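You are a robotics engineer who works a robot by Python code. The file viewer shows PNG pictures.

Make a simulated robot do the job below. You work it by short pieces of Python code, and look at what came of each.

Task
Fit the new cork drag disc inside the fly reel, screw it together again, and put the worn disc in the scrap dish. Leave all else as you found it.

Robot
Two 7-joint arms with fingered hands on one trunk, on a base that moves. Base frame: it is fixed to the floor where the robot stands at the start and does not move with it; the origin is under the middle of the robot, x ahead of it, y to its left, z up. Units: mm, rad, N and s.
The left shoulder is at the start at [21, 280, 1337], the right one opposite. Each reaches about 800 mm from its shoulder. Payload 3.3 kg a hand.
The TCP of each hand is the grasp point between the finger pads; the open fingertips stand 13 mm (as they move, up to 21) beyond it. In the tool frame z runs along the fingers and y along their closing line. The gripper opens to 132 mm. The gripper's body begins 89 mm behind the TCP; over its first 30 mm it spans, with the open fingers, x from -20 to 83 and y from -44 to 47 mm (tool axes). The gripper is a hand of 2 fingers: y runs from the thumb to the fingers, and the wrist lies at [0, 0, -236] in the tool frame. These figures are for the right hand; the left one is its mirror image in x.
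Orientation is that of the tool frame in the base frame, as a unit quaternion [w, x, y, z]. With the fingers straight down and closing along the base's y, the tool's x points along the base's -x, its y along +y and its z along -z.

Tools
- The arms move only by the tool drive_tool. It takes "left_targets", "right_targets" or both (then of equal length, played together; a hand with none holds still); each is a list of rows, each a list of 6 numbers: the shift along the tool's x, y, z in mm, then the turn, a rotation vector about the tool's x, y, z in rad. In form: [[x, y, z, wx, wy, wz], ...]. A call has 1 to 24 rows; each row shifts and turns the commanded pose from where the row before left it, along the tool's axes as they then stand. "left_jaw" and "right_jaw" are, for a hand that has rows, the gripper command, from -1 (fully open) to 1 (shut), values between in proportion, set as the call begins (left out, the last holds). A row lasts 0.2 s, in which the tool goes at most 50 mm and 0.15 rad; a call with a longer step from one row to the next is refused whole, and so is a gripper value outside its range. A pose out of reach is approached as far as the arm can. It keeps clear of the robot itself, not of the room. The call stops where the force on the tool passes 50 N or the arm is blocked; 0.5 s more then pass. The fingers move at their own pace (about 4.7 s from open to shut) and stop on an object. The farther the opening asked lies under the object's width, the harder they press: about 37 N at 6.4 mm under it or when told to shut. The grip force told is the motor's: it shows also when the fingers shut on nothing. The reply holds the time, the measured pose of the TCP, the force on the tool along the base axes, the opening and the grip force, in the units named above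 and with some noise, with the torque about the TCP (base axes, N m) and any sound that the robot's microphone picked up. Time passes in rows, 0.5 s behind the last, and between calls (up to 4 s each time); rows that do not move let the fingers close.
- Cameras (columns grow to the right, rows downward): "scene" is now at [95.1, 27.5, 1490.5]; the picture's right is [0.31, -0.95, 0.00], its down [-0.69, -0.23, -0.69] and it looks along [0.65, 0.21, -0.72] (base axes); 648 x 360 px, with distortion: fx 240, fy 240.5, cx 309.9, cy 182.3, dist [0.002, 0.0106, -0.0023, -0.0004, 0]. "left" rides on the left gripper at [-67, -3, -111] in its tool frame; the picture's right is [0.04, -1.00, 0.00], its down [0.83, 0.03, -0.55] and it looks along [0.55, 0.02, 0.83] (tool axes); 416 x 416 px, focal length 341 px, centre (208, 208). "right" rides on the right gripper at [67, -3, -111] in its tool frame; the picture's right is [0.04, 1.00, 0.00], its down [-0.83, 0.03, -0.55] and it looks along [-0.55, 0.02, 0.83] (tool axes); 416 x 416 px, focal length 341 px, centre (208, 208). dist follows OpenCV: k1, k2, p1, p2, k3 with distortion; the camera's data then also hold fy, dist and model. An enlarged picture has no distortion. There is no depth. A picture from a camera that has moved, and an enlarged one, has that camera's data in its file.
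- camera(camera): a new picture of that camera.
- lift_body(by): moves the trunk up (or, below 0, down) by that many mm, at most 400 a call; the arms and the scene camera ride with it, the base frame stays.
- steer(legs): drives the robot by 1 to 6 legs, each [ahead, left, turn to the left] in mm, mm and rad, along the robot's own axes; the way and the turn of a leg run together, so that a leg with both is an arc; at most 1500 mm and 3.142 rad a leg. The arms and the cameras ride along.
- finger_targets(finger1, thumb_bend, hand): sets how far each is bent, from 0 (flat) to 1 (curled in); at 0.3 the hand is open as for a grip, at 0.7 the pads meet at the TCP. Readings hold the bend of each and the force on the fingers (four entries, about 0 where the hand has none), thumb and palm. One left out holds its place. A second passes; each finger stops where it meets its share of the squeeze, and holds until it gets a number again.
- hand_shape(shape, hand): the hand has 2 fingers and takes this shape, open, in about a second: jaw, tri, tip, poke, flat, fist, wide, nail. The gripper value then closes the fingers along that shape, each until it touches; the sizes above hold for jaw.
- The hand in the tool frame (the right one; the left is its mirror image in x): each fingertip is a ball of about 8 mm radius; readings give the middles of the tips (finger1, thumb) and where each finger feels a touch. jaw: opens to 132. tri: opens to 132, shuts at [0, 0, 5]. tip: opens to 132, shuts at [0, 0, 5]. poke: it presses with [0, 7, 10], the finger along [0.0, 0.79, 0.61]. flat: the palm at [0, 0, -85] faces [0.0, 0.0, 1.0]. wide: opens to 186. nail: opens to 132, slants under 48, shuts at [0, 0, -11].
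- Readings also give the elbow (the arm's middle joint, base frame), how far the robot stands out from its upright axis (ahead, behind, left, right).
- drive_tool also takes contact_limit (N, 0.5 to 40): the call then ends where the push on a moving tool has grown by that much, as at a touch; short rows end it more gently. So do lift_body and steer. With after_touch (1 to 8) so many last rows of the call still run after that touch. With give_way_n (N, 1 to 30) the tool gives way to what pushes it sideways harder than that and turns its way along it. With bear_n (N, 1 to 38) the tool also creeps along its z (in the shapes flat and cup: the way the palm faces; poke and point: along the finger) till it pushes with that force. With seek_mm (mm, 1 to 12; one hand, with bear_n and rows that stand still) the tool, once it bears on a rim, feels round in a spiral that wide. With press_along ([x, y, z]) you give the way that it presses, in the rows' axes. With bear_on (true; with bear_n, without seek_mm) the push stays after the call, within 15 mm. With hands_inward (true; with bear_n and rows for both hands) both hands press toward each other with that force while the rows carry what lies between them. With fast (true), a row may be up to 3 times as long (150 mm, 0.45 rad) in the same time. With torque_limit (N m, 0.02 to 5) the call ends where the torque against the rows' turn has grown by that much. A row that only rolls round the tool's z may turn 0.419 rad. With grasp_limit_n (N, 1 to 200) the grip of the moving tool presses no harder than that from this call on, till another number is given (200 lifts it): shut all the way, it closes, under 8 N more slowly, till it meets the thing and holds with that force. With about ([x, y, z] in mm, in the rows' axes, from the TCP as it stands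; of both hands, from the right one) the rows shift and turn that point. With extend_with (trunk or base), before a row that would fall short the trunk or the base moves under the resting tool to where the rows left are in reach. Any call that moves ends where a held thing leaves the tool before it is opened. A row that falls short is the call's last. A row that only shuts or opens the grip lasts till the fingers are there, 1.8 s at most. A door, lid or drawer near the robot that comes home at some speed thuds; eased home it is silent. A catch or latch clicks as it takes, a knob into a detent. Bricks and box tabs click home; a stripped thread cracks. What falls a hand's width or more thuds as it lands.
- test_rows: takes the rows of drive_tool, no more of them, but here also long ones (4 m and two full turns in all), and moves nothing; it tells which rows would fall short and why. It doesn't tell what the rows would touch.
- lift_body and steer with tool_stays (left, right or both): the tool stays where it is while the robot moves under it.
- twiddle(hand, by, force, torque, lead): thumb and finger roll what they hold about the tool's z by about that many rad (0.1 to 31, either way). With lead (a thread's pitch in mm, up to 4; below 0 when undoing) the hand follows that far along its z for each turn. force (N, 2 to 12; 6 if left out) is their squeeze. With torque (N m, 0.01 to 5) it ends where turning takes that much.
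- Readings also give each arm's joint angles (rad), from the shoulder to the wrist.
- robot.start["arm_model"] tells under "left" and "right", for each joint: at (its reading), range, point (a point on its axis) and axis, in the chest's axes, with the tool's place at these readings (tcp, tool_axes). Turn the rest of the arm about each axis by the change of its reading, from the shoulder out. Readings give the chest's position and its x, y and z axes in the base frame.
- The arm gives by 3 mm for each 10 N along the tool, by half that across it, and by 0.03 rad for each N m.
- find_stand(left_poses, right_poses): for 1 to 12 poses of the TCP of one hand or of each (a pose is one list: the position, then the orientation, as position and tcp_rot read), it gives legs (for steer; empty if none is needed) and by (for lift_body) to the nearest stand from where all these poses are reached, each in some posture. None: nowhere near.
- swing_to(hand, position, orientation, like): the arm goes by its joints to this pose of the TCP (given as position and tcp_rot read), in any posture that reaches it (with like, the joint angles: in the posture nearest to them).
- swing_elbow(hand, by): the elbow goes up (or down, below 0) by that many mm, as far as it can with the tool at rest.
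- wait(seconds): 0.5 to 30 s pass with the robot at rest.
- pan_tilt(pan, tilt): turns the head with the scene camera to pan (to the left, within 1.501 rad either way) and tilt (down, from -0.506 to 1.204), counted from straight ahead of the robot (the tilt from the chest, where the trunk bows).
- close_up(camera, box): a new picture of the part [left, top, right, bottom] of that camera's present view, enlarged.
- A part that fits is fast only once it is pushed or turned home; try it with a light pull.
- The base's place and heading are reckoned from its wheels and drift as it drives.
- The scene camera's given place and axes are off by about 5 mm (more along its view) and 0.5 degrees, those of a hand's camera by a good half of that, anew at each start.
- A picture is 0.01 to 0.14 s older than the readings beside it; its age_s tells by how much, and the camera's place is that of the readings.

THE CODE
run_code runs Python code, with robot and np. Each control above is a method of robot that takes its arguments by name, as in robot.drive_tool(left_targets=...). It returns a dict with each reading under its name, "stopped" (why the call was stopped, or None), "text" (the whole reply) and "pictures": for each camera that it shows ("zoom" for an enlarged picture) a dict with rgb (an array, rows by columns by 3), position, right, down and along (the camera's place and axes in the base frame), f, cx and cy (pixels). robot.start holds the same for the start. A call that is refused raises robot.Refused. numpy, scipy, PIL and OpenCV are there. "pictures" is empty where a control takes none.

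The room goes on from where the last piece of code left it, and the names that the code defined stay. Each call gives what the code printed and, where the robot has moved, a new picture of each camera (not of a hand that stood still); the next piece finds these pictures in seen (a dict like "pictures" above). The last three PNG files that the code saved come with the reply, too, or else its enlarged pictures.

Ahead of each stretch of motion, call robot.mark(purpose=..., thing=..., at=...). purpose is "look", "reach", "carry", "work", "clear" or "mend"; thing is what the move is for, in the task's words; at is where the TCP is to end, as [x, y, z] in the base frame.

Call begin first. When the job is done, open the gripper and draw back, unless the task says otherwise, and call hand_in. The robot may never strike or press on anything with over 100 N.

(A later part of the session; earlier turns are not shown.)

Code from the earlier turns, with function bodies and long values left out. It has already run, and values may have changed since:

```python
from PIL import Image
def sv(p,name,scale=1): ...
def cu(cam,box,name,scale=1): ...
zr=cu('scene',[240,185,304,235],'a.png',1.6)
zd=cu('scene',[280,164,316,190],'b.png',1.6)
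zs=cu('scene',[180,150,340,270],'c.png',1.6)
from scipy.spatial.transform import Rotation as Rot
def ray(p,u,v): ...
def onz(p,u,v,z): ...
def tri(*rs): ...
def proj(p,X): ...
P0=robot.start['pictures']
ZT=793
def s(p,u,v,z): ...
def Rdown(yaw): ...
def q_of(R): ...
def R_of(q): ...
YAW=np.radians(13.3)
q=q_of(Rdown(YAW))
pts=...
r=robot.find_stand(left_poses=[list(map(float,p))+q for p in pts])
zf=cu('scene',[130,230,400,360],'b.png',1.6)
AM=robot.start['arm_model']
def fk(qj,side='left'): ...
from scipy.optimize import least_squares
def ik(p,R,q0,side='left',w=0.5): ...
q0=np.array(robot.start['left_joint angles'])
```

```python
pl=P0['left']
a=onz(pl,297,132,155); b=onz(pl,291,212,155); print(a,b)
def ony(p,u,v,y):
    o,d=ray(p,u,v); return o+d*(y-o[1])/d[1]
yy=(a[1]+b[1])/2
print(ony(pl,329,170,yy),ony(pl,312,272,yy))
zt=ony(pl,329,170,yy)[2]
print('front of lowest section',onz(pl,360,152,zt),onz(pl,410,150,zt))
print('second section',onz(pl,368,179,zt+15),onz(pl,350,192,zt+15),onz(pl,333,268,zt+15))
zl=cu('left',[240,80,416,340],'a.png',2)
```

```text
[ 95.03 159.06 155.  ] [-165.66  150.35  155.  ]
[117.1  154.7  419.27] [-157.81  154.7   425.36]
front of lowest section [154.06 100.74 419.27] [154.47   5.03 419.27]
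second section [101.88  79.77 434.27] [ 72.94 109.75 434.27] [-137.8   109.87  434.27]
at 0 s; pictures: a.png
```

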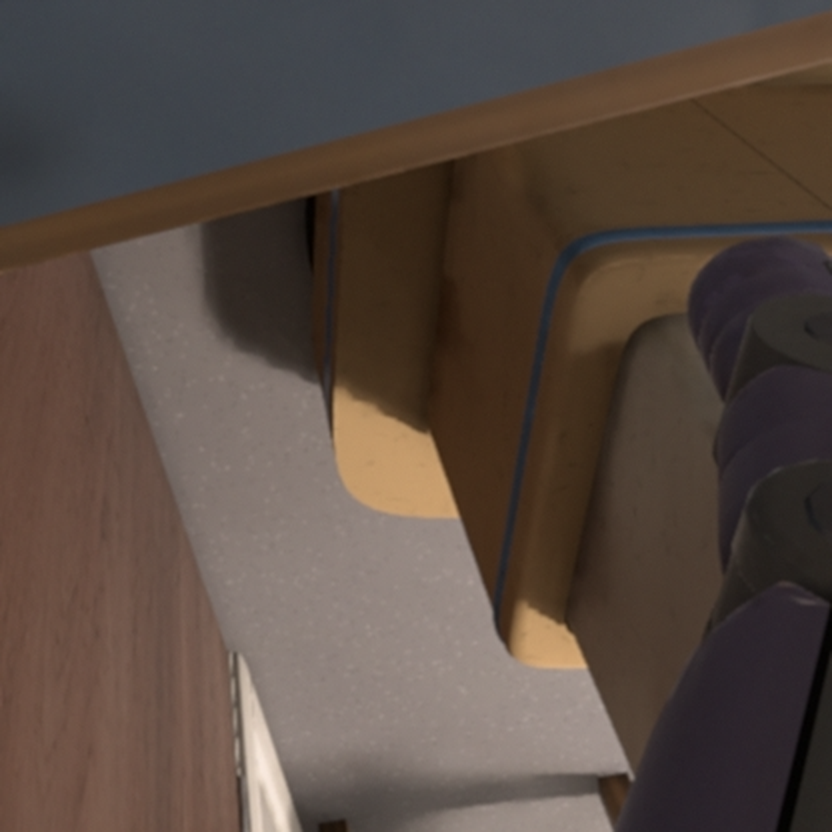

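```python
N=np.array([np.cos(YAW),np.sin(YAW),0]); M=np.array([-np.sin(YAW),np.cos(YAW),0]); Z=np.array([0,0,1.])
def nm(n,m,z=0): return n*N+m*M+z*Z
def tonm(p): return np.array([np.dot(p,N),np.dot(p,M),p[2]])
for name,p in dict(reel=(539,316,0),disc=(721,286,0),b1=(453,381,0),b3=(659,262,0),d1=(616.5,558,0),d3=(733.7,478.4,0),mat=(419,130,0),mat2=(701,643,0),post=s(zs,920,205,810)).items(): print(name,tonm(np.array(p)))
pts2=[nm(597,183,812),nm(597,183,915),nm(767,112,815),nm(767,112,890),nm(770,345,830),nm(600,345,835),nm(600,345,915),nm(520,330,820),nm(520,330,890),nm(470,183,810),nm(470,183,890),nm(600,70,810),nm(600,70,890)]
for (bn,bm,h,dz) in [(250,-50,YAW,0),(250,-50,YAW,-30),(240,-30,0.1,0),(235,-20,0.0,0)]:
    print('stand',bn,bm,h,dz)
    Rb=Rot.from_euler('z',h).as_matrix(); c=nm(bn,bm,1337+dz)+Rb@[4,2,0]
    for p in pts2:
        qq,e=ik(Rb.T@(np.array(p)-c),Rb.T@Rdown(YAW).as_matrix(),q0)
        print('  ',tonm(p),qq,round(e,1),'elbow',tonm(Rb@fk(qq)[2][3]+c))
```

```text
reel [597.24 183.53   0.  ]
disc [767.46 112.46   0.  ]
b1 [528.5  266.57   0.  ]
b3 [701.6  103.37   0.  ]
d1 [728.33 401.21   0.  ]
d3 [824.08 296.78   0.  ]
mat [437.67  30.12   0.  ]
mat2 [830.12 464.49   0.  ]
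post [699.48 -73.01 810.  ]
stand 250 -50 0.23212879051524585 0
   [597. 183. 812.] [ 0.11 -0.01 -0.19  1.55  0.14 -1.66  1.61] 0.0 elbow [ 330.27  222.94 1052.27]
   [597. 183. 915.] [ 0.16 -0.02 -0.14  1.86  0.   -2.01  1.71] 6.1 elbow [ 343.65  219.86 1055.55]
   [767. 112. 815.] [ 0.94 -0.19 -0.14  0.2   0.   -1.12  1.8 ] 19.7 elbow [ 516.42  171.66 1193.23]
   [767. 112. 890.] [ 0.89 -0.2  -0.14  0.55  0.13 -1.46  1.69] 0.0 elbow [ 509.2   168.24 1182.91]
   [770. 345. 830.] [ 0.97  0.19  0.13  0.2   0.   -1.16  1.35] 15.1 elbow [ 520.57  287.96 1199.89]
   [600. 345. 835.] [ 0.17  0.06  0.32  1.55  0.02 -1.73  1.22] 0.0 elbow [ 344.8   257.13 1056.9 ]
   [600. 345. 915.] [ 0.22  0.07  0.32  1.78  0.   -2.01  1.24] 1.6 elbow [ 358.43  261.49 1061.36]
   [520. 330. 820.] [-0.1  -0.03  0.37  1.81  0.02 -1.72  1.18] 0.0 elbow [ 268.62  231.26 1045.74]
   [520. 330. 890.] [-0.06 -0.01  0.36  2.04  0.04 -1.98  1.18] 0.0 elbow [ 278.58  238.86 1046.  ]
   [470. 183. 810.] [-0.31  0.09 -0.27  1.97  0.11 -1.65  1.74] 0.0 elbow [ 208.84  251.   1052.78]
   [470. 183. 890.] [-0.28  0.03 -0.19  2.24 -0.05 -1.96  1.81] 0.0 elbow [ 215.94  235.33 1050.69]
   [600.  70. 810.] [ 0.22 -0.11 -0.5   1.36  0.26 -1.61  1.82] 0.0 elbow [ 357.76  184.59 1063.26]
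   [600.  70. 890.] [ 0.25 -0.09 -0.49  1.64  0.12 -1.91  1.96] 0.0 elbow [ 366.17  190.15 1065.23]
stand 250 -50 0.23212879051524585 -30
   [597. 183. 812.] [ 0.12 -0.   -0.19  1.65  0.11 -1.77  1.65] 0.0 elbow [ 331.62  225.29 1022.5 ]
   [597. 183. 915.] [ 0.15 -0.02 -0.14  1.91  0.   -2.01  1.71] 29.7 elbow [ 341.79  220.14 1025.06]
   [767. 112. 815.] [ 0.99 -0.2  -0.13  0.2   0.   -1.19  1.8 ] 8.0 elbow [ 523.18  170.04 1176.16]
   [767. 112. 890.] [ 0.86 -0.19 -0.17  0.73  0.15 -1.61  1.68] 0.0 elbow [ 504.24  169.99 1144.85]
   [770. 345. 830.] [ 1.02  0.19  0.12  0.2   0.   -1.23  1.35] 4.0 elbow [ 527.06  289.44 1183.08]
   [600. 345. 835.] [ 0.18  0.07  0.32  1.65  0.02 -1.84  1.22] 0.0 elbow [ 347.56  258.79 1027.81]
   [600. 345. 915.] [ 0.22  0.07  0.32  1.82  0.   -2.01  1.24] 25.3 elbow [ 358.4   261.48 1031.36]
   [520. 330. 820.] [-0.09 -0.03  0.36  1.92  0.03 -1.83  1.18] 0.0 elbow [ 270.79  233.58 1015.76]
   [520. 330. 890.] [-0.06 -0.02  0.38  2.11  0.   -2.01  1.19] 17.1 elbow [ 277.76  234.15 1015.88]
   [470. 183. 810.] [-0.31  0.08 -0.24  2.08  0.04 -1.76  1.79] 0.0 elbow [ 208.88  248.42 1022.6 ]
   [470. 183. 890.] [-0.28  0.07 -0.23  2.33  0.   -2.01  1.8 ] 13.3 elbow [ 215.42  244.11 1021.06]
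   [600.  70. 810.] [ 0.23 -0.09 -0.51  1.48  0.21 -1.73  1.88] 0.0 elbow [ 359.37  189.86 1032.95]
   [600.  70. 890.] [ 0.26 -0.13 -0.44  1.71  0.   -2.01  2.02] 0.3 elbow [ 370.22  181.83 1038.07]
stand 240 -30 0.1 0
   [597. 183. 812.] [ 0.03  0.01 -0.13  1.64  0.18 -1.68  1.66] 0.0 elbow [ 333.87  241.08 1048.22]
   [597. 183. 915.] [ 0.07 -0.01 -0.07  1.95  0.   -2.01  1.78] 10.2 elbow [ 345.2   235.49 1050.07]
   [767. 112. 815.] [ 0.93 -0.12 -0.08  0.2   0.   -1.14  1.85] 3.8 elbow [ 538.56  176.74 1189.8 ]
   [767. 112. 890.] [ 0.75 -0.12 -0.13  0.84  0.18 -1.6   1.69] 0.0 elbow [ 507.16  180.25 1146.55]
   [770. 345. 830.] [ 0.77  0.24  0.24  0.53  0.03 -1.33  1.34] 0.0 elbow [ 521.1   291.39 1157.01]
   [600. 345. 835.] [ 0.06  0.04  0.42  1.68  0.06 -1.75  1.22] 0.0 elbow [ 343.36  263.15 1050.11]
   [600. 345. 915.] [ 0.11  0.05  0.44  1.9   0.   -2.01  1.25] 8.3 elbow [ 356.12  265.32 1052.64]
   [520. 330. 820.] [-0.19 -0.08  0.46  1.91  0.06 -1.71  1.18] 0.0 elbow [ 266.15  237.85 1047.38]
   [520. 330. 890.] [-0.16 -0.04  0.44  2.14  0.08 -1.98  1.19] 0.0 elbow [ 275.11  248.58 1046.51]
   [470. 183. 810.] [-0.38  0.12 -0.26  2.02  0.16 -1.63  1.84] 0.0 elbow [ 219.74  282.67 1058.32]
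   [470. 183. 890.] [-0.36  0.04 -0.17  2.3  -0.06 -1.94  1.92] 0.0 elbow [ 221.67  262.79 1055.89]
   [600.  70. 810.] [ 0.18 -0.07 -0.46  1.44  0.29 -1.64  1.88] 0.0 elbow [ 367.67  203.24 1057.81]
   [600.  70. 890.] [ 0.21 -0.05 -0.45  1.71  0.14 -1.93  2.02] 0.0 elbow [ 377.77  207.82 1059.93]
stand 235 -20 0.0 0
   [597. 183. 812.] [-0.04  0.02 -0.07  1.72  0.2  -1.69  1.68] 0.0 elbow [ 336.18  249.91 1046.29]
   [597. 183. 915.] [-0.01 -0.    0.    2.04  0.   -2.01  1.8 ] 12.4 elbow [ 345.45  242.38 1047.07]
   [767. 112. 815.] [ 0.72 -0.07 -0.02  0.62  0.17 -1.34  1.7 ] 0.0 elbow [ 521.09  178.46 1139.43]
   [767. 112. 890.] [ 0.65 -0.05 -0.1   1.03  0.2  -1.68  1.7 ] 0.0 elbow [ 508.55  187.26 1124.67]
   [770. 345. 830.] [ 0.6   0.25  0.36  0.82  0.05 -1.47  1.32] 0.0 elbow [ 511.86  288.05 1122.47]
   [600. 345. 835.] [-0.01  0.01  0.53  1.76  0.08 -1.77  1.19] 0.0 elbow [ 344.25  261.53 1047.17]
   [600. 345. 915.] [ 0.03  0.02  0.56  1.99  0.   -2.01  1.24] 11.4 elbow [ 356.03  261.65 1048.47]
   [520. 330. 820.] [-0.24 -0.14  0.56  1.98  0.09 -1.7   1.14] 0.0 elbow [ 267.56  234.13 1050.54]
   [520. 330. 890.] [-0.23 -0.09  0.53  2.21  0.12 -1.97  1.16] 0.0 elbow [ 274.52  248.5  1049.04]
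   [470. 183. 810.] [-0.45  0.12 -0.24  2.07  0.19 -1.61  1.88] 0.0 elbow [ 228.16  300.17 1064.8 ]
   [470. 183. 890.] [-0.44  0.03 -0.12  2.35 -0.06 -1.91  1.98] 0.0 elbow [ 224.82  276.78 1062.52]
   [600.  70. 810.] [ 0.12 -0.03 -0.42  1.52  0.31 -1.65  1.92] 0.0 elbow [ 374.7   214.63 1053.24]
   [600.  70. 890.] [ 0.16 -0.01 -0.4   1.79  0.14 -1.94  2.07] 0.0 elbow [ 385.67  217.61 1055.29]
at 0 s; pictures: none, as the robot has not moved
```

```python
LOG=[]
def show(r,extra=()):
    global S
    S=r; LOG.append(r)
    R=R_of(r['left_tcp_rot']); e=(R*Rdown(0).inv()).as_rotvec()
    print('t',r['t'],'stop',r['stopped'],'| pos',r['left_position'],'rot',np.round(e,3).tolist(),'F',r['left_ft_force'],'M',r['left_moment'],'w',r['left_grip_width'],'g',r['left_grasp_force'],'ff',r['left_finger forces'],'tips',r['left_fingertips'])
    known=set(robot.start.keys())
    for k in r:
        if k not in known or k in extra: print('   ',k,':',r[k])
    return r
robot.mark(purpose='reach',thing='fly reel',at=[608,421,916])
r=show(robot.steer(legs=[[232,36,0]]),extra=('robot x, y, heading','chest position','left_joint angles','right_position'))
```

```text
t 2.2 stop None | pos [608.2, 423.4, 917.2] rot [-0.002, 0.002, 0.0] F [0.2, -0.5, -0.6] M [0.01, 0.03, -0.01] w 131.9 g 0.1 ff [0.0, 0.0, 0.1, 0.0, 0.0, 0.1] tips [[0.4, 73.8, 5.0], [0.0, -74.8, 5.2]]
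    left_joint angles : [0.276, 0.089, 0.269, 1.735, 0.028, -2.019, 1.264]
    right_position : [577.2, -6.3, 985.0]
    robot x, y, heading : [232.5, 38.1, 0.0]
    chest position : [242.6, 37.7, 1336.5]
at 2 s; pictures: scene, right, left
```

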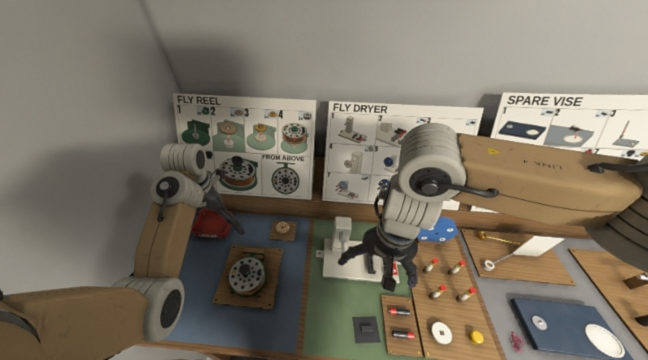

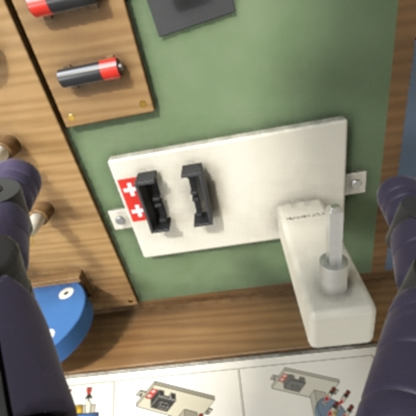

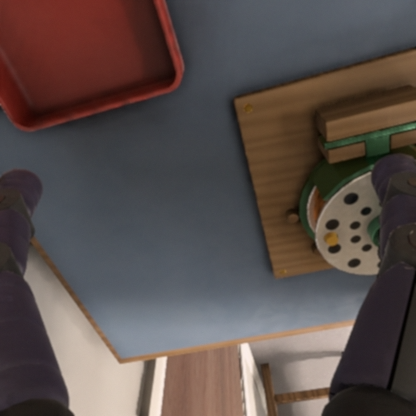

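```python
P1=dict(seen)
zr1=cu('scene',[212,240,284,312],'a.png',1.6)
zd1=cu('scene',[264,216,302,244],'b.png',1.6)
zl1=cu('left',[225,85,416,285],'c.png',2)
for z in (zr1,zd1,zl1): print({k:(v if k!='rgb' else v.shape) for k,v in z.items()})
```

```text
{'position': array([ 332.5,   64.4, 1490.3]), 'right': array([ 0.31, -0.95, -0.  ]), 'down': array([-0.69, -0.23, -0.69]), 'along': array([ 0.65,  0.21, -0.73]), 'f': 1196.8, 'cx': 632.4, 'cy': -287.8, 'age_s': 0.097, 'rgb': (359, 648, 3)}
{'position': array([ 332.5,   64.4, 1490.3]), 'right': array([ 0.31, -0.95, -0.  ]), 'down': array([-0.69, -0.23, -0.69]), 'along': array([ 0.65,  0.21, -0.73]), 'f': 3080.5, 'cx': 669.2, 'cy': -432.3, 'age_s': 0.097, 'rgb': (359, 648, 3)}
{'position': array([ 674.8,  420.3, 1028.9]), 'right': array([-0.04, -1.  ,  0.  ]), 'down': array([-0.83,  0.03,  0.55]), 'along': array([-0.55,  0.02, -0.83]), 'f': 708.4, 'cx': -16.6, 'cy': 255.8, 'age_s': 0.11, 'rgb': (416, 416, 3)}
at 2 s; pictures: a.png, b.png, c.png
```

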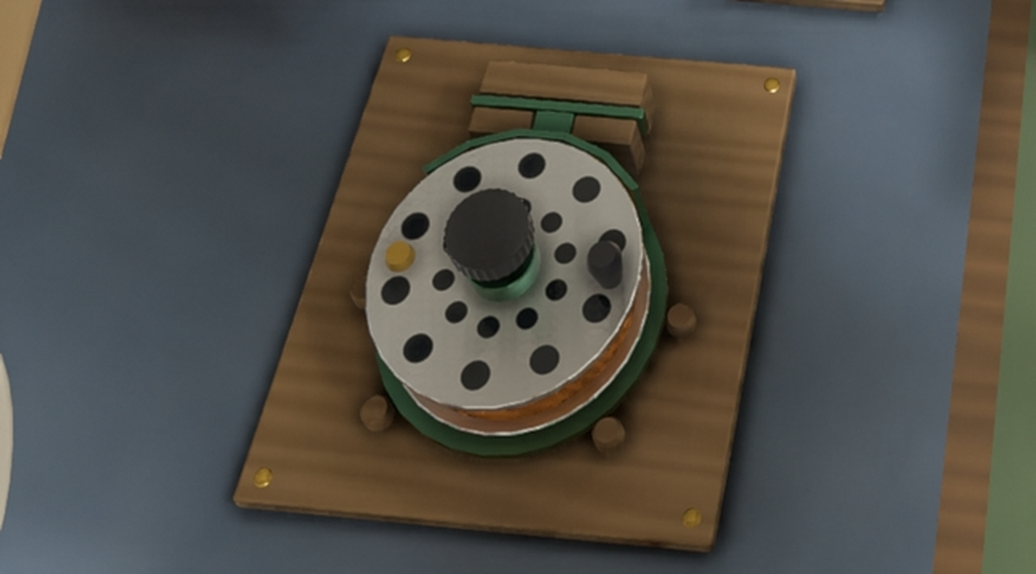

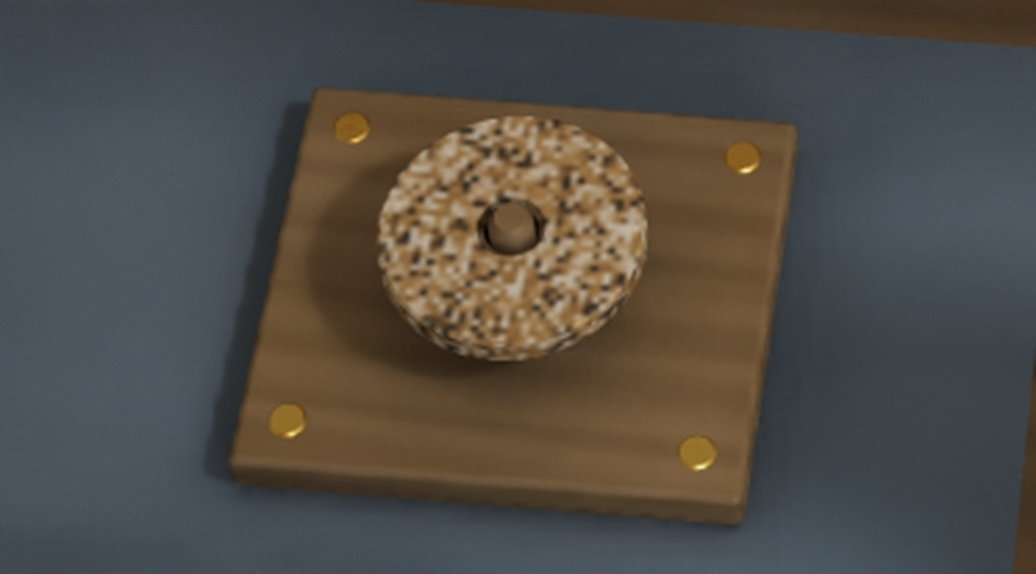

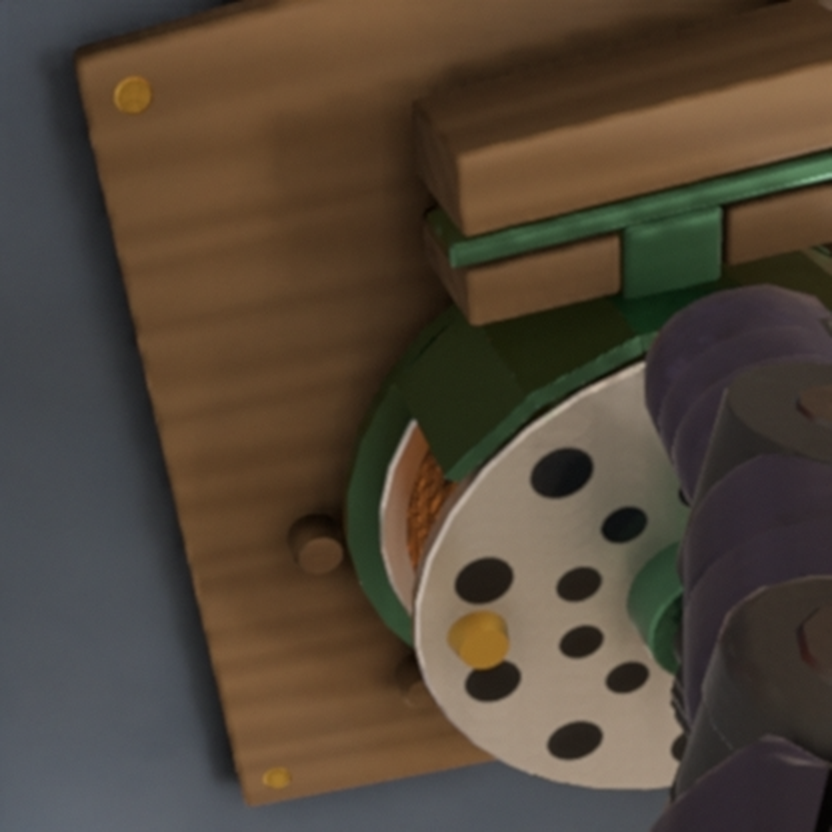

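```python
def rs(p,u,v,k=1.6): return ray(p,u/k,v/k)
F={'screwBL':((347,58),(403,55),(132,94)),'screwFL':((221,457),(263,477),(277,777)),
'holeA':((389,187),(415,226),(484,580)),'holeB':((372,247),(395,290),(493,681)),'holeC':((402,301),(418,348),(575,740)),'in1':((426,238),(443,279),(581,641)),'in2':((443,267),(456,312),(627,677))}
for k,(a,b,c) in F.items():
    print(k,'s0s1',tri(rs(zr,*a),rs(zr1,*b)),'s1L',tri(rs(zr1,*b),rs(zl1,*c,2)))
print('knob',tri(rs(zr,485,159),rs(zr1,488,230)))
print('handle',tri(rs(zr,614,198),rs(zr1,604,255)))
print('disc',tri(rs(zd,496,254),rs(zd1,512,228)))
print('disc screws',tri(rs(zd,297,419),rs(zd1,286,420)),tri(rs(zd,693,224),rs(zd1,742,157)))
```

```text
screwBL s0s1 (array([606.16, 403.53, 813.73]), [0.8126813380736904, 0.8126813380735465]) s1L (array([606.39, 399.37, 816.49]), [2.2961067406403153, 2.2961067406403135])
screwFL s0s1 (array([456.07, 368.66, 812.01]), [0.8689795772224506, 0.8689795772222697]) s1L (array([457.65, 365.24, 811.17]), [3.0237628221017703, 3.023762822101818])
holeA s0s1 (array([535.45, 347.48, 851.14]), [0.8245239702284584, 0.8245239702286132]) s1L (array([537.36, 345.5 , 849.33]), [2.267933530546382, 2.2679335305463186])
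holeB s0s1 (array([514.1 , 342.72, 850.33]), [0.714123565254551, 0.7141235652545012]) s1L (array([515.86, 340.53, 848.89]), [2.3965704783422055, 2.3965704783421433])
holeC s0s1 (array([499.86, 326.18, 849.14]), [0.8602876322824147, 0.8602876322824047]) s1L (array([501.42, 323.77, 848.19]), [2.2231426177296068, 2.223142617729685])
in1 s0s1 (array([522.72, 329.7 , 849.28]), [0.6983003196450782, 0.6983003196453629]) s1L (array([524.11, 327.4 , 848.94]), [2.085622987581292, 2.0856229875812593])
in2 s0s1 (array([513.94, 319.75, 850.26]), [0.8572720243798678, 0.857272024379858]) s1L (array([515.72, 317.92, 848.47]), [2.0170125377033714, 2.0170125377033674])
knob (array([531.74, 310.35, 882.39]), [0.8102865973086495, 0.8102865973086493])
handle (array([541.2 , 275.99, 866.83]), [0.8655486191908769, 0.8655486191911774])
disc (array([710.24, 281.04, 830.56]), [0.6014905776708984, 0.6014905776706974])
disc screws (array([676.39, 306.41, 813.96]), [0.5722317778696174, 0.5722317778695363]) (array([743.45, 255.93, 814.63]), [0.5702724931456713, 0.5702724931456548])
at 2 s; pictures: none, as the robot has not moved
```

```python
def jaw(w): return float(np.clip(1-w/66.,-1,1))
def cur(): return np.array(S['left_position'],float),R_of(S['left_tcp_rot'])
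def rows_from(poses,p0,R0):
    rows=[];p,R=p0,R0
    for pp,RR in poses:
        rows.append([float(v) for v in np.r_[R.inv().apply(pp-p),(R.inv()*RR).as_rotvec()]]); p,R=pp,RR
    return rows
def path(wps,R1=None,speed=110,rad=25,n=None,p0=None,R0=None):
    if p0 is None: p0,R0=cur()
    if R1 is None: R1=R0
    P=[p0]+[np.array(w,float) for w in wps]; pts=[P[0]]
    for i in range(1,len(P)-1):
        a,b,c=P[i-1],P[i],P[i+1]; la,lc=np.linalg.norm(a-b),np.linalg.norm(c-b)
        rr=rad[i-1] if hasattr(rad,'__len__') else rad
        A=b+(a-b)/la*min(rr,la*0.5); C=b+(c-b)/lc*min(rr*2,lc*0.5)
        for t in np.linspace(0,1,12): pts.append((1-t)**2*A+2*t*(1-t)*b+t*t*C)
    pts.append(P[-1]); pts=np.array(pts)
    sl=np.r_[0,np.cumsum(np.linalg.norm(np.diff(pts,axis=0),axis=1))]
    rv=(R0.inv()*R1).as_rotvec()
    if n is None: n=int(min(24,max(2,np.ceil(sl[-1]/speed/0.2),np.ceil(np.linalg.norm(rv)/0.09))))
    t=np.arange(1,n+1)/n; u=0.25*t+0.75*(3*t*t-2*t**3)
    poses=[(np.array([np.interp(x*sl[-1],sl,pts[:,k]) for k in range(3)]),R0*Rot.from_rotvec(rv*x)) for x in u]
    return rows_from(poses,p0,R0)
def go(wps,R1=None,w=None,speed=110,rad=25,n=None,still=0,**kw):
    rows=path(wps,R1,speed,rad,n)+[[0.]*6]*still
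    if w is not None: kw['left_jaw']=jaw(w)
    return show(robot.drive_tool(left_targets=rows,**kw),extra=('left_joint angles',))
RW=Rdown(YAW)
rows=path([(533,310,906)],RW,n=12)
print(robot.test_rows(left_targets=rows)['text'])
robot.mark(purpose='reach',thing='knob of the fly reel',at=[533,310,906])
show(robot.hand_shape(shape='tip',hand='left'))
r=go([(533,310,906)],RW,w=52,n=12)
```

```text
left hand would fall short: row 2, 4, 6, 8, 12 (row 2: joint 6 at its end (1 is at the shoulder); short by 8.0 mm and 0.017 rad; another posture of the arm reaches the last pose; with extend_with the robot looks for a place from which the rows are in reach)
left fingertips at the last pose, as now bent (base frame): [[515.0, 381.0, 903.0], [550.0, 236.0, 903.0]]
t 3.1 stop None | pos [608.9, 423.4, 916.3] rot [-0.002, 0.002, 0.0] F [-0.2, -0.2, 0.1] M [0.01, 0.0, 0.0] w 131.9 g 0.1 ff [0.1, 0.0, 0.1, 0.0, 0.1, 0.0] tips [[0.4, 73.8, 5.0], [0.0, -74.8, 5.2]]
t 4.1 stop None | pos [605.2, 419.5, 915.0] rot [-0.002, 0.002, 0.01] F [0.4, -0.6, -1.1] M [0.0, -0.01, -0.01] w 87.4 g 0.1 ff [0.1, 0.0, 0.0, 0.0, 0.1, 0.0] tips [[-0.2, 46.2, 5.7], [-0.3, -53.7, 4.8]]
    left_joint angles : [0.262, 0.103, 0.229, 1.74, 0.093, -2.016, 1.246]
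    left hand out of reach, approached as far as the arm can : row 2 (row 2: joint 6 at its end (1 is at the shoulder); short by 8.0 mm and 0.017 rad)
    left joints allow a turn about the tool's z of : [4.363, -1.745]
at 4 s; pictures: scene, left
```

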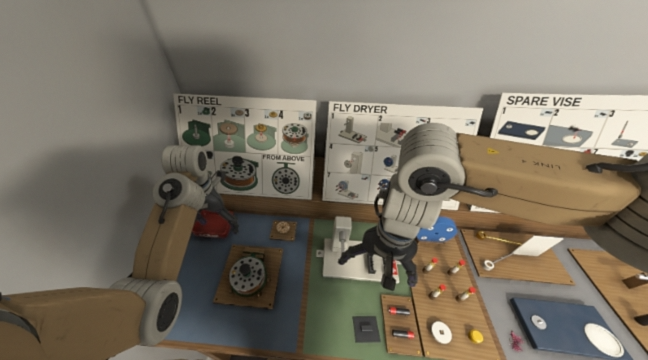

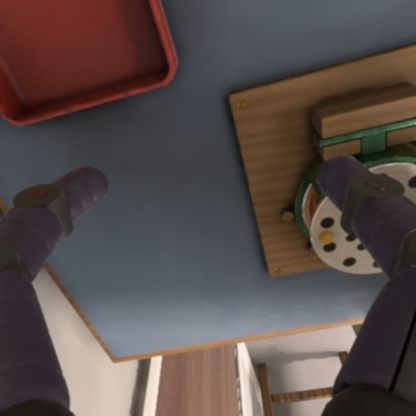

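```python
def chest(S): return np.array(S['chest position']),np.array(S['chest axes']).T
c,Rc=chest(S); qn=np.array(S['left_joint angles'])
print(Rc@fk(qn)[0]+c,S['left_position'])
pts3=[(533,310,820),(533,310,906),(533,310,925),(711,281,826),(660,505,835),nm(590,345,925),nm(590,345,845),nm(470,183,900),nm(600,70,905)]
for dz in (25,40,55):
    print(dz)
    for p in pts3:
        qq,e=ik(Rc.T@(np.array(p)-c-dz*Z),Rc.T@RW.as_matrix(),qn)
        print('  ',np.array(p),qq,round(e,1),'elbow',tonm(Rc@fk(qq)[2][3]+c+dz*Z))
```

```text
[601.68 418.3  918.74] [605.2, 419.5, 915.0]
25
   [533 310 820] [-0.06  0.02 -0.11  1.69  0.28 -1.63  1.63] 0.0 elbow [ 331.8   250.32 1070.09]
   [533 310 906] [-0.03  0.06 -0.11  1.98  0.15 -1.95  1.77] 0.0 elbow [ 342.63  259.1  1070.86]
   [533 310 925] [-0.02  0.   -0.03  2.03  0.   -2.01  1.83] 2.0 elbow [ 342.31  244.01 1070.72]
   [711 281 826] [ 0.68 -0.09 -0.03  0.66  0.2  -1.33  1.68] 0.0 elbow [ 512.42  177.49 1153.29]
   [660 505 835] [ 0.55  0.22  0.37  0.85  0.08 -1.44  1.3 ] 0.0 elbow [ 502.14  283.37 1135.31]
   [494.81 471.48 925.  ] [ 0.01  0.    0.57  2.01  0.   -2.01  1.23] 1.5 elbow [ 348.74  259.54 1071.39]
   [494.81 471.48 845.  ] [-0.04 -0.    0.52  1.76  0.14 -1.72  1.14] 0.0 elbow [ 334.32  259.69 1070.38]
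   [415.29 286.22 900.  ] [-0.44  0.1  -0.18  2.31  0.02 -1.85  1.99] 0.0 elbow [ 228.58  294.64 1088.56]
   [567.8  206.15 905.  ] [ 0.16  0.01 -0.44  1.77  0.21 -1.91  2.03] 0.0 elbow [ 387.6   222.93 1078.82]
40
   [533 310 820] [-0.05  0.01 -0.1   1.63  0.3  -1.57  1.6 ] 0.0 elbow [ 331.98  245.47 1085.13]
   [533 310 906] [-0.04  0.06 -0.11  1.94  0.18 -1.89  1.75] 0.0 elbow [ 339.26  259.82 1085.65]
   [533 310 925] [-0.02  0.06 -0.1   1.99  0.15 -1.96  1.77] 0.0 elbow [ 343.65  258.78 1085.93]
   [711 281 826] [ 0.73 -0.08 -0.01  0.51  0.16 -1.23  1.72] 0.0 elbow [ 522.52  176.32 1178.43]
   [660 505 835] [ 0.57  0.23  0.37  0.75  0.06 -1.36  1.31] 0.0 elbow [ 507.51  284.65 1154.9 ]
   [494.81 471.48 925.  ] [-0.03  0.05  0.48  1.96  0.17 -1.96  1.16] 0.0 elbow [ 341.02  273.66 1086.59]
   [494.81 471.48 845.  ] [-0.04 -0.01  0.53  1.7   0.13 -1.66  1.14] 0.0 elbow [ 334.84  257.26 1085.33]
   [415.29 286.22 900.  ] [-0.45  0.12 -0.21  2.26  0.07 -1.79  1.98] 0.0 elbow [ 228.86  300.54 1104.51]
   [567.8  206.15 905.  ] [ 0.15  0.01 -0.45  1.72  0.24 -1.86  2.01] 0.0 elbow [ 384.86  223.65 1093.13]
55
   [533 310 820] [-0.05 -0.01 -0.08  1.56  0.31 -1.51  1.58] 0.0 elbow [ 332.92  240.   1100.29]
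   [533 310 906] [-0.05  0.06 -0.12  1.89  0.2  -1.84  1.73] 0.0 elbow [ 336.56  259.71 1100.49]
   [533 310 925] [-0.04  0.06 -0.11  1.95  0.17 -1.91  1.76] 0.0 elbow [ 340.09  259.7  1100.7 ]
   [711 281 826] [ 0.85 -0.06 -0.05  0.21  0.   -1.05  1.88] 1.1 elbow [ 546.38  177.01 1220.64]
   [660 505 835] [ 0.61  0.25  0.36  0.63  0.05 -1.27  1.32] 0.0 elbow [ 515.59  286.84 1177.3 ]
   [494.81 471.48 925.  ] [-0.04  0.04  0.49  1.92  0.17 -1.9   1.16] 0.0 elbow [ 338.08  270.23 1101.14]
   [494.81 471.48 845.  ] [-0.03 -0.02  0.54  1.65  0.11 -1.61  1.15] 0.0 elbow [ 336.04  255.45 1100.34]
   [415.29 286.22 900.  ] [-0.45  0.14 -0.23  2.21  0.12 -1.74  1.96] 0.0 elbow [ 229.82  305.06 1120.07]
   [567.8  206.15 905.  ] [ 0.14  0.   -0.45  1.67  0.28 -1.81  1.98] 0.0 elbow [ 382.39  223.28 1107.62]
at 4 s; pictures: none, as the robot has not moved
```

```python
def go(wps,R1=None,w=None,speed=110,rad=25,n=None,still=0,**kw):
    rows=path(wps,R1,speed,rad,n)+[[0.]*6]*still
    t=robot.test_rows(left_targets=rows)['text']
    if 'fall short' in t: raise Exception(t)
    if w is not None: kw['left_jaw']=jaw(w)
    return show(robot.drive_tool(left_targets=rows,**kw),extra=('left_joint angles',))
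robot.mark(purpose='reach',thing='knob of the fly reel',at=[533,310,906])
show(robot.lift_body(by=35,tool_stays='left'),extra=('chest position','left_joint angles'))
r=go([(533,310,906)],RW,w=52,n=6)
```

```text
t 5.5 stop None | pos [605.5, 419.0, 914.7] rot [-0.004, 0.002, 0.012] F [-0.4, 0.6, 0.0] M [0.02, 0.0, 0.0] w 51.7 g 0.1 ff [0.1, 0.1, 0.0, 0.0, 0.0, 0.0] tips [[-0.3, 34.3, 5.2], [-0.5, -35.2, 4.5]]
    left_joint angles : [0.232, 0.089, 0.229, 1.648, 0.11, -1.894, 1.232]
    chest position : [238.2, 36.5, 1370.2]
t 7.8 stop None | pos [530.9, 309.6, 907.0] rot [0.004, -0.004, 0.229] F [0.2, 0.1, -0.1] M [0.01, 0.02, 0.0] w 51.7 g 0.0 ff [0.0, 0.0, 0.1, 0.0, 0.0, 0.0] tips [[-0.3, 34.3, 5.2], [-0.5, -35.2, 4.5]]
    left_joint angles : [-0.051, 0.086, -0.148, 1.983, 0.202, -1.92, 1.761]
    left joints allow a turn about the tool's z of : [2.793, -1.396]
at 8 s; pictures: scene, right, left
```

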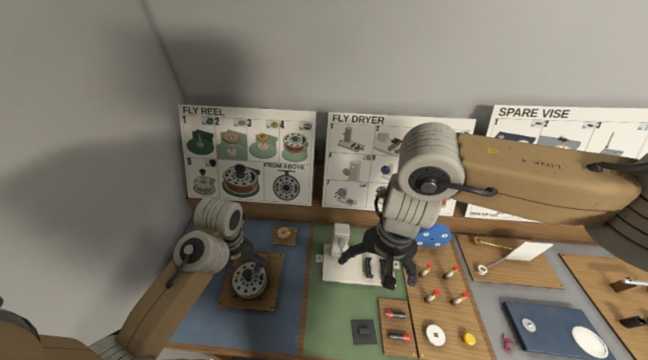

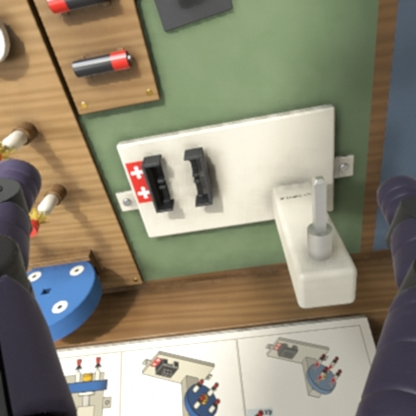

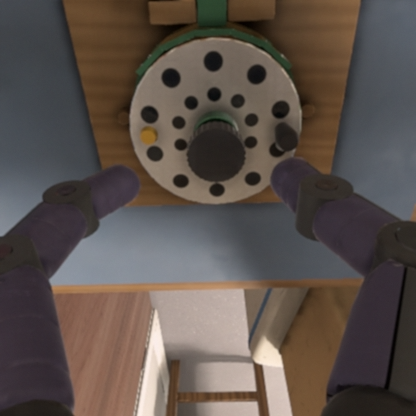

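```python
from PIL import ImageDraw
def circ(c,r,n=72): 
    t=np.linspace(0,2*np.pi,n); return np.array(c,float)+r*np.stack([np.cos(t),np.sin(t),0*t],1)
def tipsW(S):
    p,R=np.array(S['left_position'],float),R_of(S['left_tcp_rot']); return p+R.apply(np.array(S['left_fingertips']))
def ov(z,name,k=2,circs=(),pts=(),balls=()):
    im=Image.fromarray(z['rgb'].astype(np.uint8)); im=im.resize((int(im.width*k),int(im.height*k)),Image.LANCZOS); d=ImageDraw.Draw(im)
    for c,r in circs:
        for u in proj(z,circ(c,r))*k: d.ellipse([u[0]-1,u[1]-1,u[0]+1,u[1]+1],fill=(255,0,0))
    for p in pts:
        u=proj(z,p)*k; d.line([u[0]-6,u[1],u[0]+6,u[1]],fill=(0,255,255)); d.line([u[0],u[1]-6,u[0],u[1]+6],fill=(0,255,255))
    for p in balls:
        u=proj(z,p)*k; rr=8.3*z['f']*k/np.dot(p-z['position'],z['along']); d.ellipse([u[0]-rr,u[1]-rr,u[0]+rr,u[1]+rr],outline=(255,255,0))
    im.save(name)
P2=dict(seen); S2=S
zl2=cu('left',[90,10,330,250],'a.png',2)
ov(zl2,'a.png',2.4,balls=tipsW(S),pts=[S['left_position']])
zr2=cu('scene',[215,240,285,312],'b.png',1.6)
ov(zr2,'b.png',1.6,balls=tipsW(S),pts=[S['left_position']])
zk2=cu('left',[170,100,262,192],'c.png',2)
np.set_printoptions(precision=4); print({k:(v if k!='rgb' else v.shape) for k,v in zl2.items()}); np.set_printoptions(precision=2)
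```

```text
{'position': array([ 594.3,  321.2, 1020.6]), 'right': array([ 0.1855, -0.9827, -0.0073]), 'down': array([-0.82  , -0.1589,  0.5499]), 'along': array([-0.5416, -0.096 , -0.8352]), 'f': 590.3, 'cx': 204.5, 'cy': 343.2, 'age_s': 0.105, 'rgb': (416, 416, 3)}
at 8 s; pictures: a.png, b.png, c.png
```

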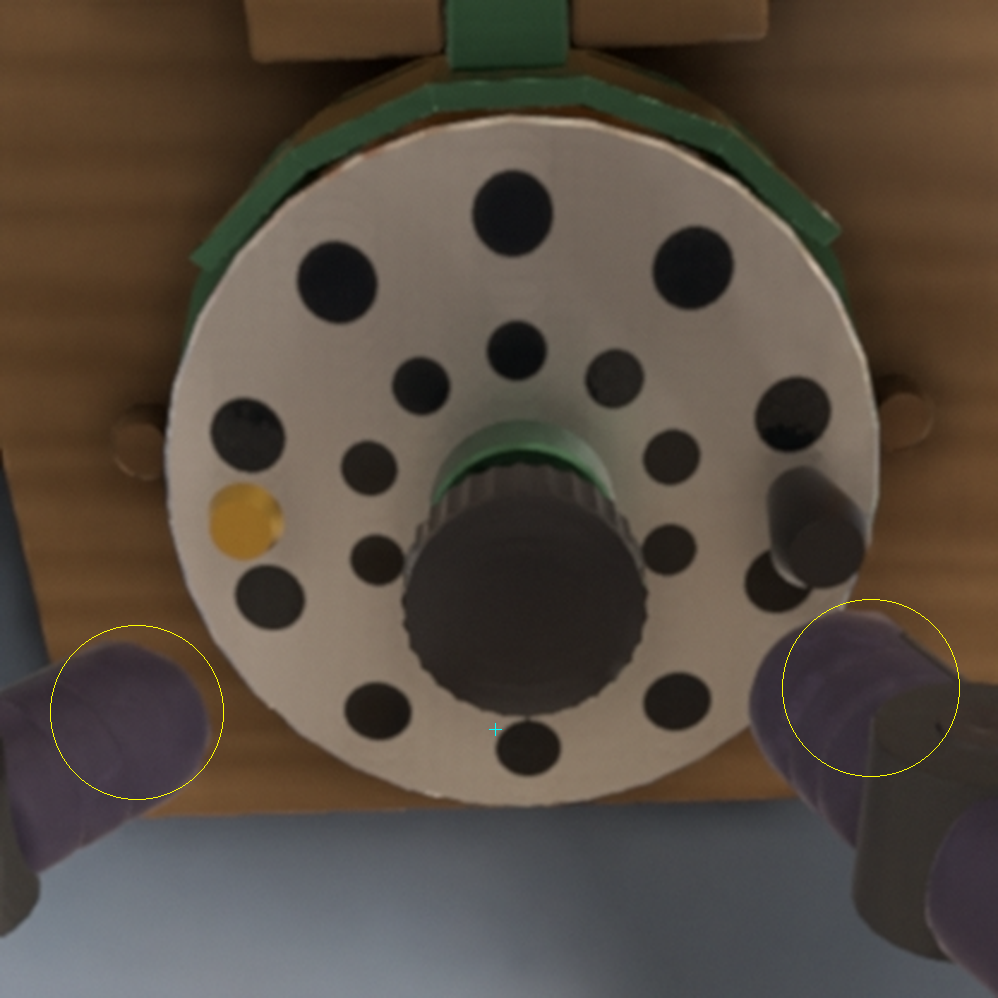

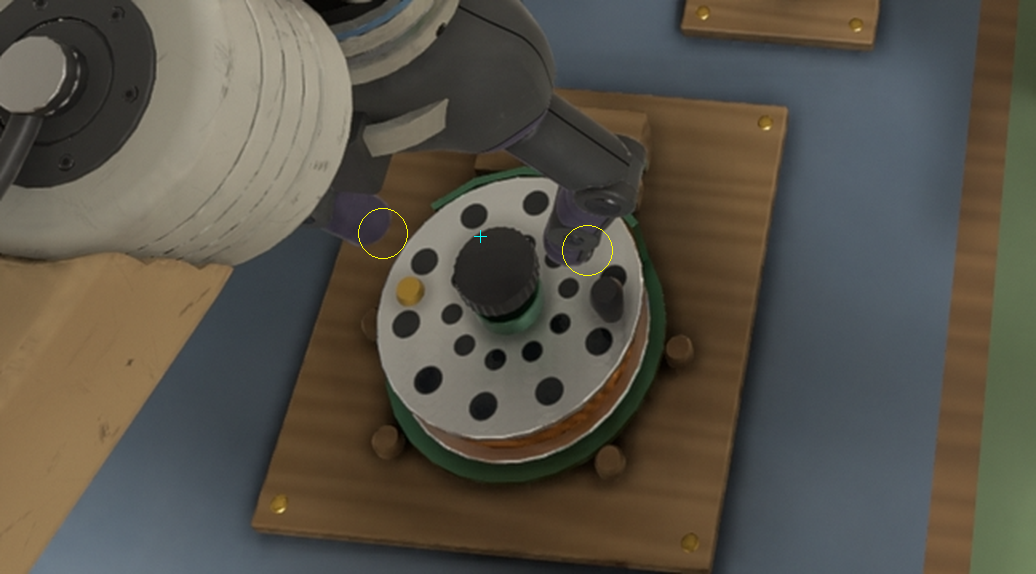

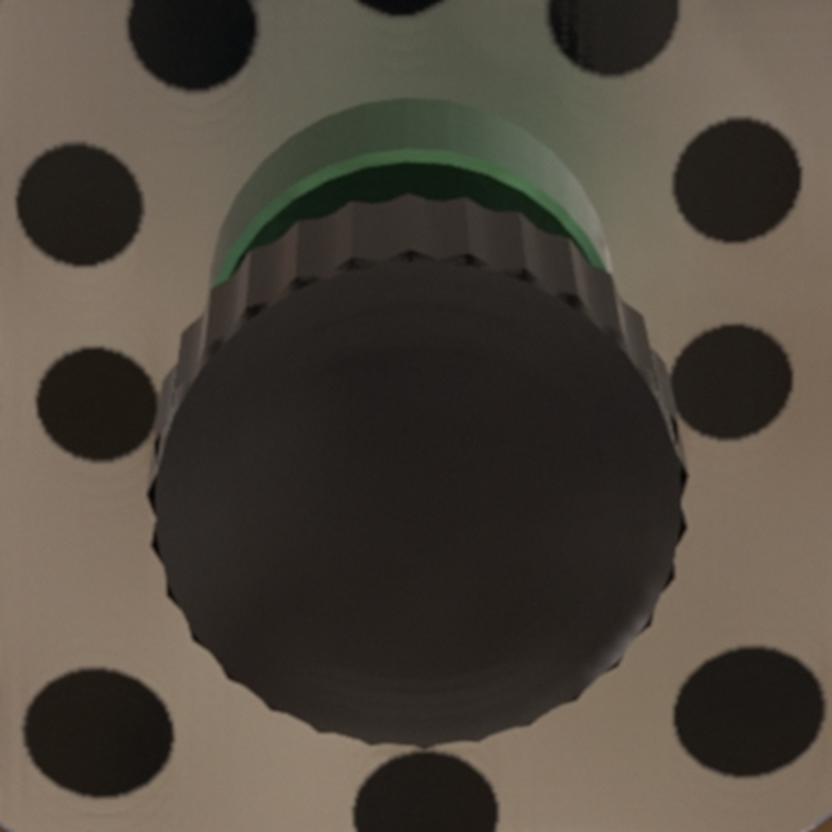

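```python
def corr(p,x):
    # x: translation (camera axes, mm), rotation (camera axes, rad)
    A=np.array([p['right'],p['down'],p['along']],float).T
    U,_,Vt=np.linalg.svd(A); A=U@Vt
    q=dict(p); q['position']=np.array(p['position'])+A@x[:3]; B=A@Rot.from_rotvec(x[3:6]).as_matrix()
    q['right'],q['down'],q['along']=B.T; return q
# tip outline points from the wide-open picture
sv({'rgb':P1['left']['rgb'][140:230,0:70]},'a.png',8); sv({'rgb':P1['left']['rgb'][135:225,346:416]},'b.png',8)
sv(P2['left'],'c.png',2.4)
```

```text
at 8 s; pictures: a.png, b.png, c.png
```

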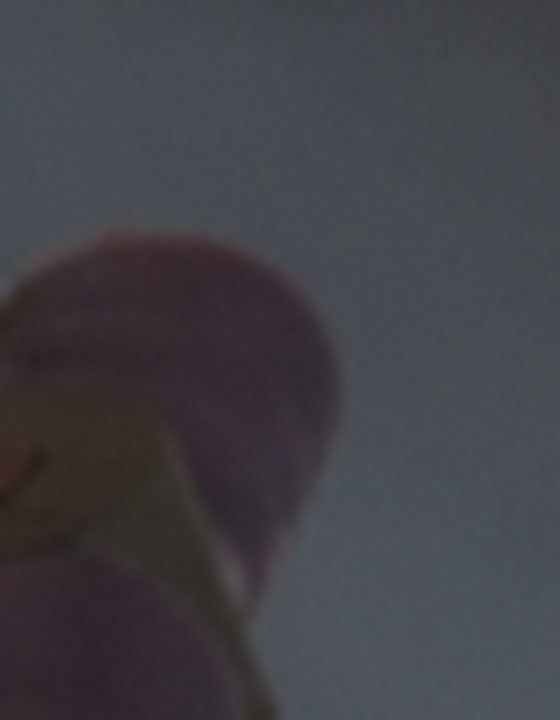

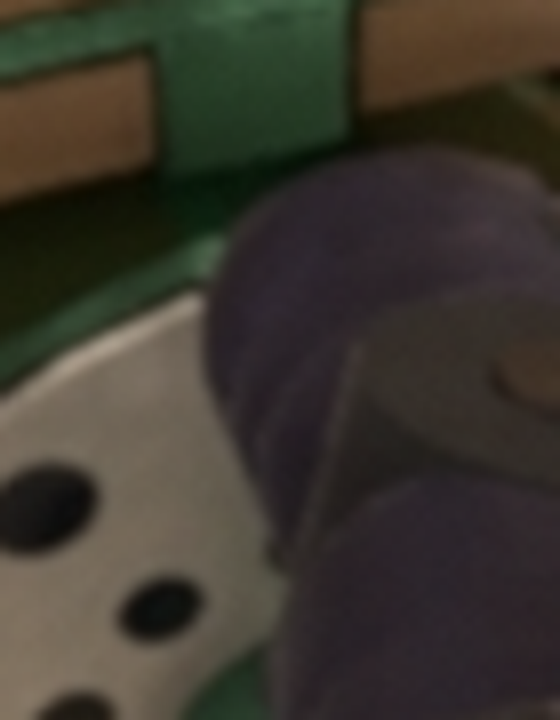

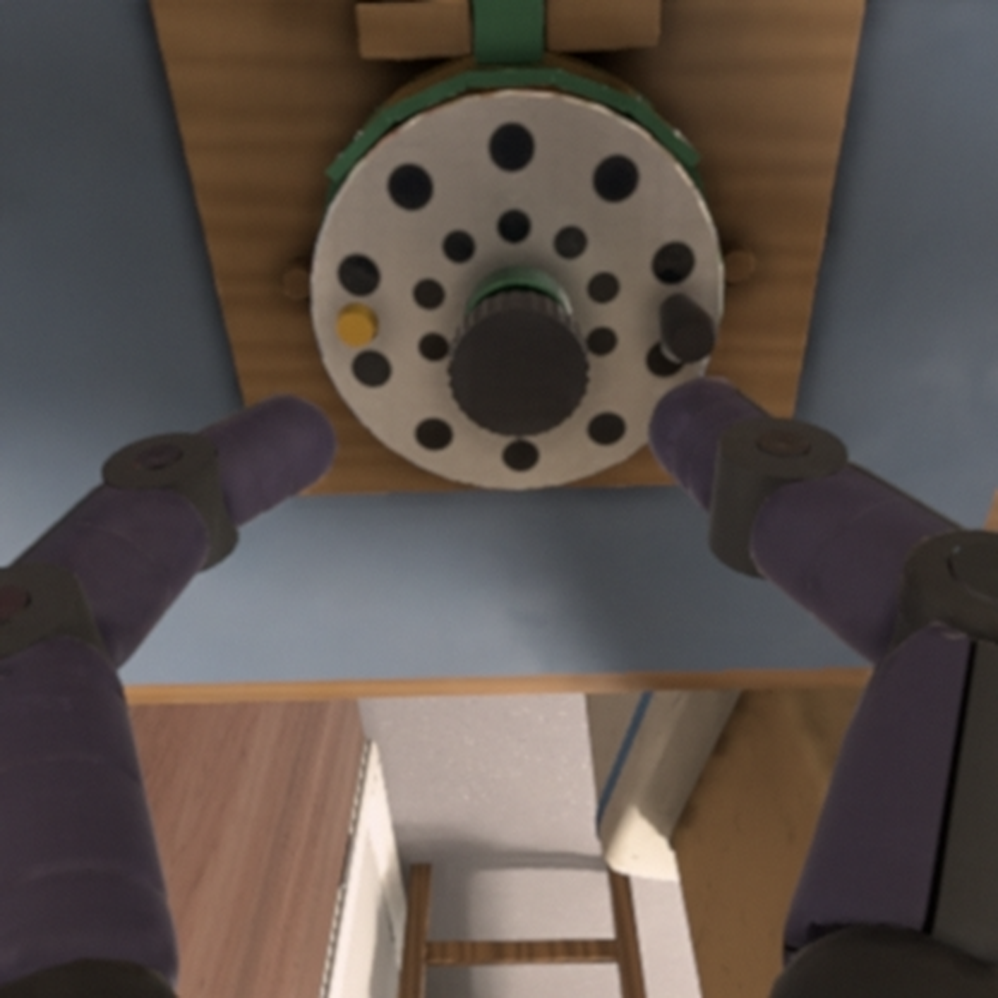

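```python
S1=LOG[0]
TIP=[]  # (pic, cam, u,v, centre, which)
for uv in [(200,238),(280,270),(325,325),(342,390),(335,440)]: TIP.append((P1['left'],'L',uv[0]/8,140+uv[1]/8,tipsW(S1)[0],0))
for uv in [(400,147),(320,162),(250,210),(212,275),(203,330)]: TIP.append((P1['left'],'L',346+uv[0]/8,135+uv[1]/8,tipsW(S1)[1],1))
for uv in [(125,643),(170,661),(198,692),(208,730),(200,762),(178,795)]: TIP.append((zl2,'L',uv[0]/2.4,uv[1]/2.4,tipsW(S2)[0],0))
for uv in [(845,610),(800,627),(765,658),(750,698),(756,735)]: TIP.append((zl2,'L',uv[0]/2.4,uv[1]/2.4,tipsW(S2)[1],1))
for uv in [(389,218),(382,237),(364,245),(382,201)]: TIP.append((zr2,'S',uv[0]/1.6,uv[1]/1.6,tipsW(S2)[0],0))
for uv in [(544,238),(551,257),(570,265)]: TIP.append((zr2,'S',uv[0]/1.6,uv[1]/1.6,tipsW(S2)[1],1))
OBS={}
def add(p,cam,k,d):
    for n,uv in d.items(): OBS.setdefault(n,[]).append((p,cam,uv[0]/k,uv[1]/k))
add(zl1,'L',2,dict(sBL=(132,94),sFL=(277,777),hA=(484,580),hB=(493,681),hC=(575,740),i1=(581,641),hZ=(562,472),iZ=(624,524),iA=(579,583)))
add(zl2,'L',2.4,dict(hA=(248,434),hB=(270,597),hC=(378,711),i1=(377,559),hZ=(337,282),iZ=(421,385),iA=(369,467),hD=(528,748),hE=(677,701),hY=(512,213),iF=(669,549)))
add(zr1,'S',1.6,dict(sBL=(403,55),sFL=(263,477),hA=(415,226),hB=(395,290),hC=(418,348),i1=(443,279),hZ=(467,179),hD=(475,375),hE=(544,359),hY=(531,165),iF=(556,289)))
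add(zr2,'S',1.6,dict(sFL=(279,504),hA=(424,262),hB=(406,324),hC=(428,380),i1=(452,314),hZ=(474,216),hD=(483,406),hE=(549,391),hY=(536,203),iF=(560,323)))
def bundle(verbose=True):
    global XL,XS,PT
    names=[n for n in OBS if len(OBS[n])>1]
    X0=np.array([tri(*[ray(p,u,v) for p,c,u,v in OBS[n]])[0] for n in names])
    def f(x):
        xs={'L':x[:6]*[1,1,1,1e-3,1e-3,1e-3],'S':x[6:12]*[1,1,1,1e-3,1e-3,1e-3]}; rad=x[12:14]; X=x[14:].reshape(-1,3); res=[]; C={}
        def cp(p,c):
            if id(p) not in C: C[id(p)]=corr(p,xs[c])
            return C[id(p)]
        for p,c,u,v,cen,wh in TIP:
            o,d=ray(cp(p,c),u,v); res.append((np.linalg.norm(np.cross(cen-o,d))-rad[wh])/(0.4 if c=='L' else 0.8))
        for i,n in enumerate(names):
            for p,c,u,v in OBS[n]:
                o,d=ray(cp(p,c),u,v); res+=list(np.cross(X[i]-o,d)/0.6)
        res+=list(x[:6]/[2,2,3,5,5,5])+list(x[6:12]/[4,4,7,9,9,9])+list((rad-[8.3,8.8])/0.4)
        return np.array(res)
    r=least_squares(f,np.r_[np.zeros(12),8.3,8.8,X0.ravel()])
    XL=r.x[:6]*[1,1,1,1e-3,1e-3,1e-3]; XS=r.x[6:12]*[1,1,1,1e-3,1e-3,1e-3]; PT=dict(zip(names,r.x[14:].reshape(-1,3)))
    if verbose:
        print(r.x[:14],'cost',r.cost,'tip res',r.fun[:len(TIP)]); 
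        for n in PT: print(n,PT[n])
bundle()
L=lambda p:corr(p,XL); SC=lambda p:corr(p,XS)
print('knob',tri(rs(L(zk2),418,507,2),rs(SC(zr1),488,230),rs(SC(zr2),495,267)))
print('handle',tri(rs(L(zl2),825,549,2.4),rs(SC(zr1),604,255)))
print('centre',(PT['hD']+PT['hY'])/2,(PT['hZ']+PT['hE'])/2,(PT['iA']+PT['iF'])/2)
```

```text
[ 2.61 -1.48 -1.78 -8.   -6.19  6.31  0.68  5.56  4.74 -3.47  7.05  3.79
  8.47  8.51] cost 73.66190197190443 tip res [ 4.31  4.12  2.44  0.29 -1.46  2.56  1.68  0.01 -1.88 -3.01 -2.6  -2.94
 -2.08 -0.95 -0.43  1.05 -2.11 -2.33 -0.44  1.38  2.18 -0.97 -0.12 -0.26
 -1.36  0.29  0.92  1.29]
sBL [605.04 395.21 808.47]
sFL [454.85 361.24 808.38]
hA [534.07 340.43 845.42]
hB [512.49 335.53 845.73]
hC [497.9  318.79 845.73]
i1 [520.55 322.1  845.64]
hZ [554.49 331.62 845.49]
iZ [543.44 319.54 844.05]
iA [531.94 324.51 844.2 ]
hD [495.7  296.6  846.83]
hE [506.99 277.63 846.83]
hY [565.36 312.35 846.89]
iF [528.8  284.36 846.93]
knob (array([530.45, 304.22, 875.97]), [0.315837070940858, 0.40345574856867567, 0.2697981914384485])
handle (array([538.71, 269.25, 863.22]), [0.5818188869743183, 0.5818188869744191])
centre [530.53 304.47 846.86] [530.74 304.62 846.16] [530.37 304.44 845.57]
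at 8 s; pictures: none, as the robot has not moved
```

```python
robot.mark(purpose='reach',thing='knob of the fly reel',at=[530.5,304.6,878])
r=go([(530.5,304.6,893),(530.5,304.6,878)],RW,w=40,n=5)
P3=dict(r['pictures']); S3=S
zl3=cu('left',[90,30,330,270],'a.png',2)
ov(L(zl3),'a.png',2.4,balls=tipsW(S))
zr3=cu('scene',[225,250,275,305],'b.png',1.6)
ov(SC(zr3),'b.png',1.6,balls=tipsW(S))
```

```text
t 9.1 stop None | pos [531.2, 305.2, 879.0] rot [-0.004, -0.002, 0.229] F [-1.0, 0.2, -0.4] M [0.02, 0.01, -0.01] w 39.3 g 0.0 ff [0.0, 0.0, 0.1, 0.0, 0.1, 0.0] tips [[-0.5, 27.8, 4.9], [0.2, -27.7, 5.0]]
    left_joint angles : [-0.07, 0.059, -0.143, 1.892, 0.211, -1.812, 1.742]
    left joints allow a turn about the tool's z of : [2.967, -1.745]
at 9 s; pictures: scene, left, a.png, b.png
```

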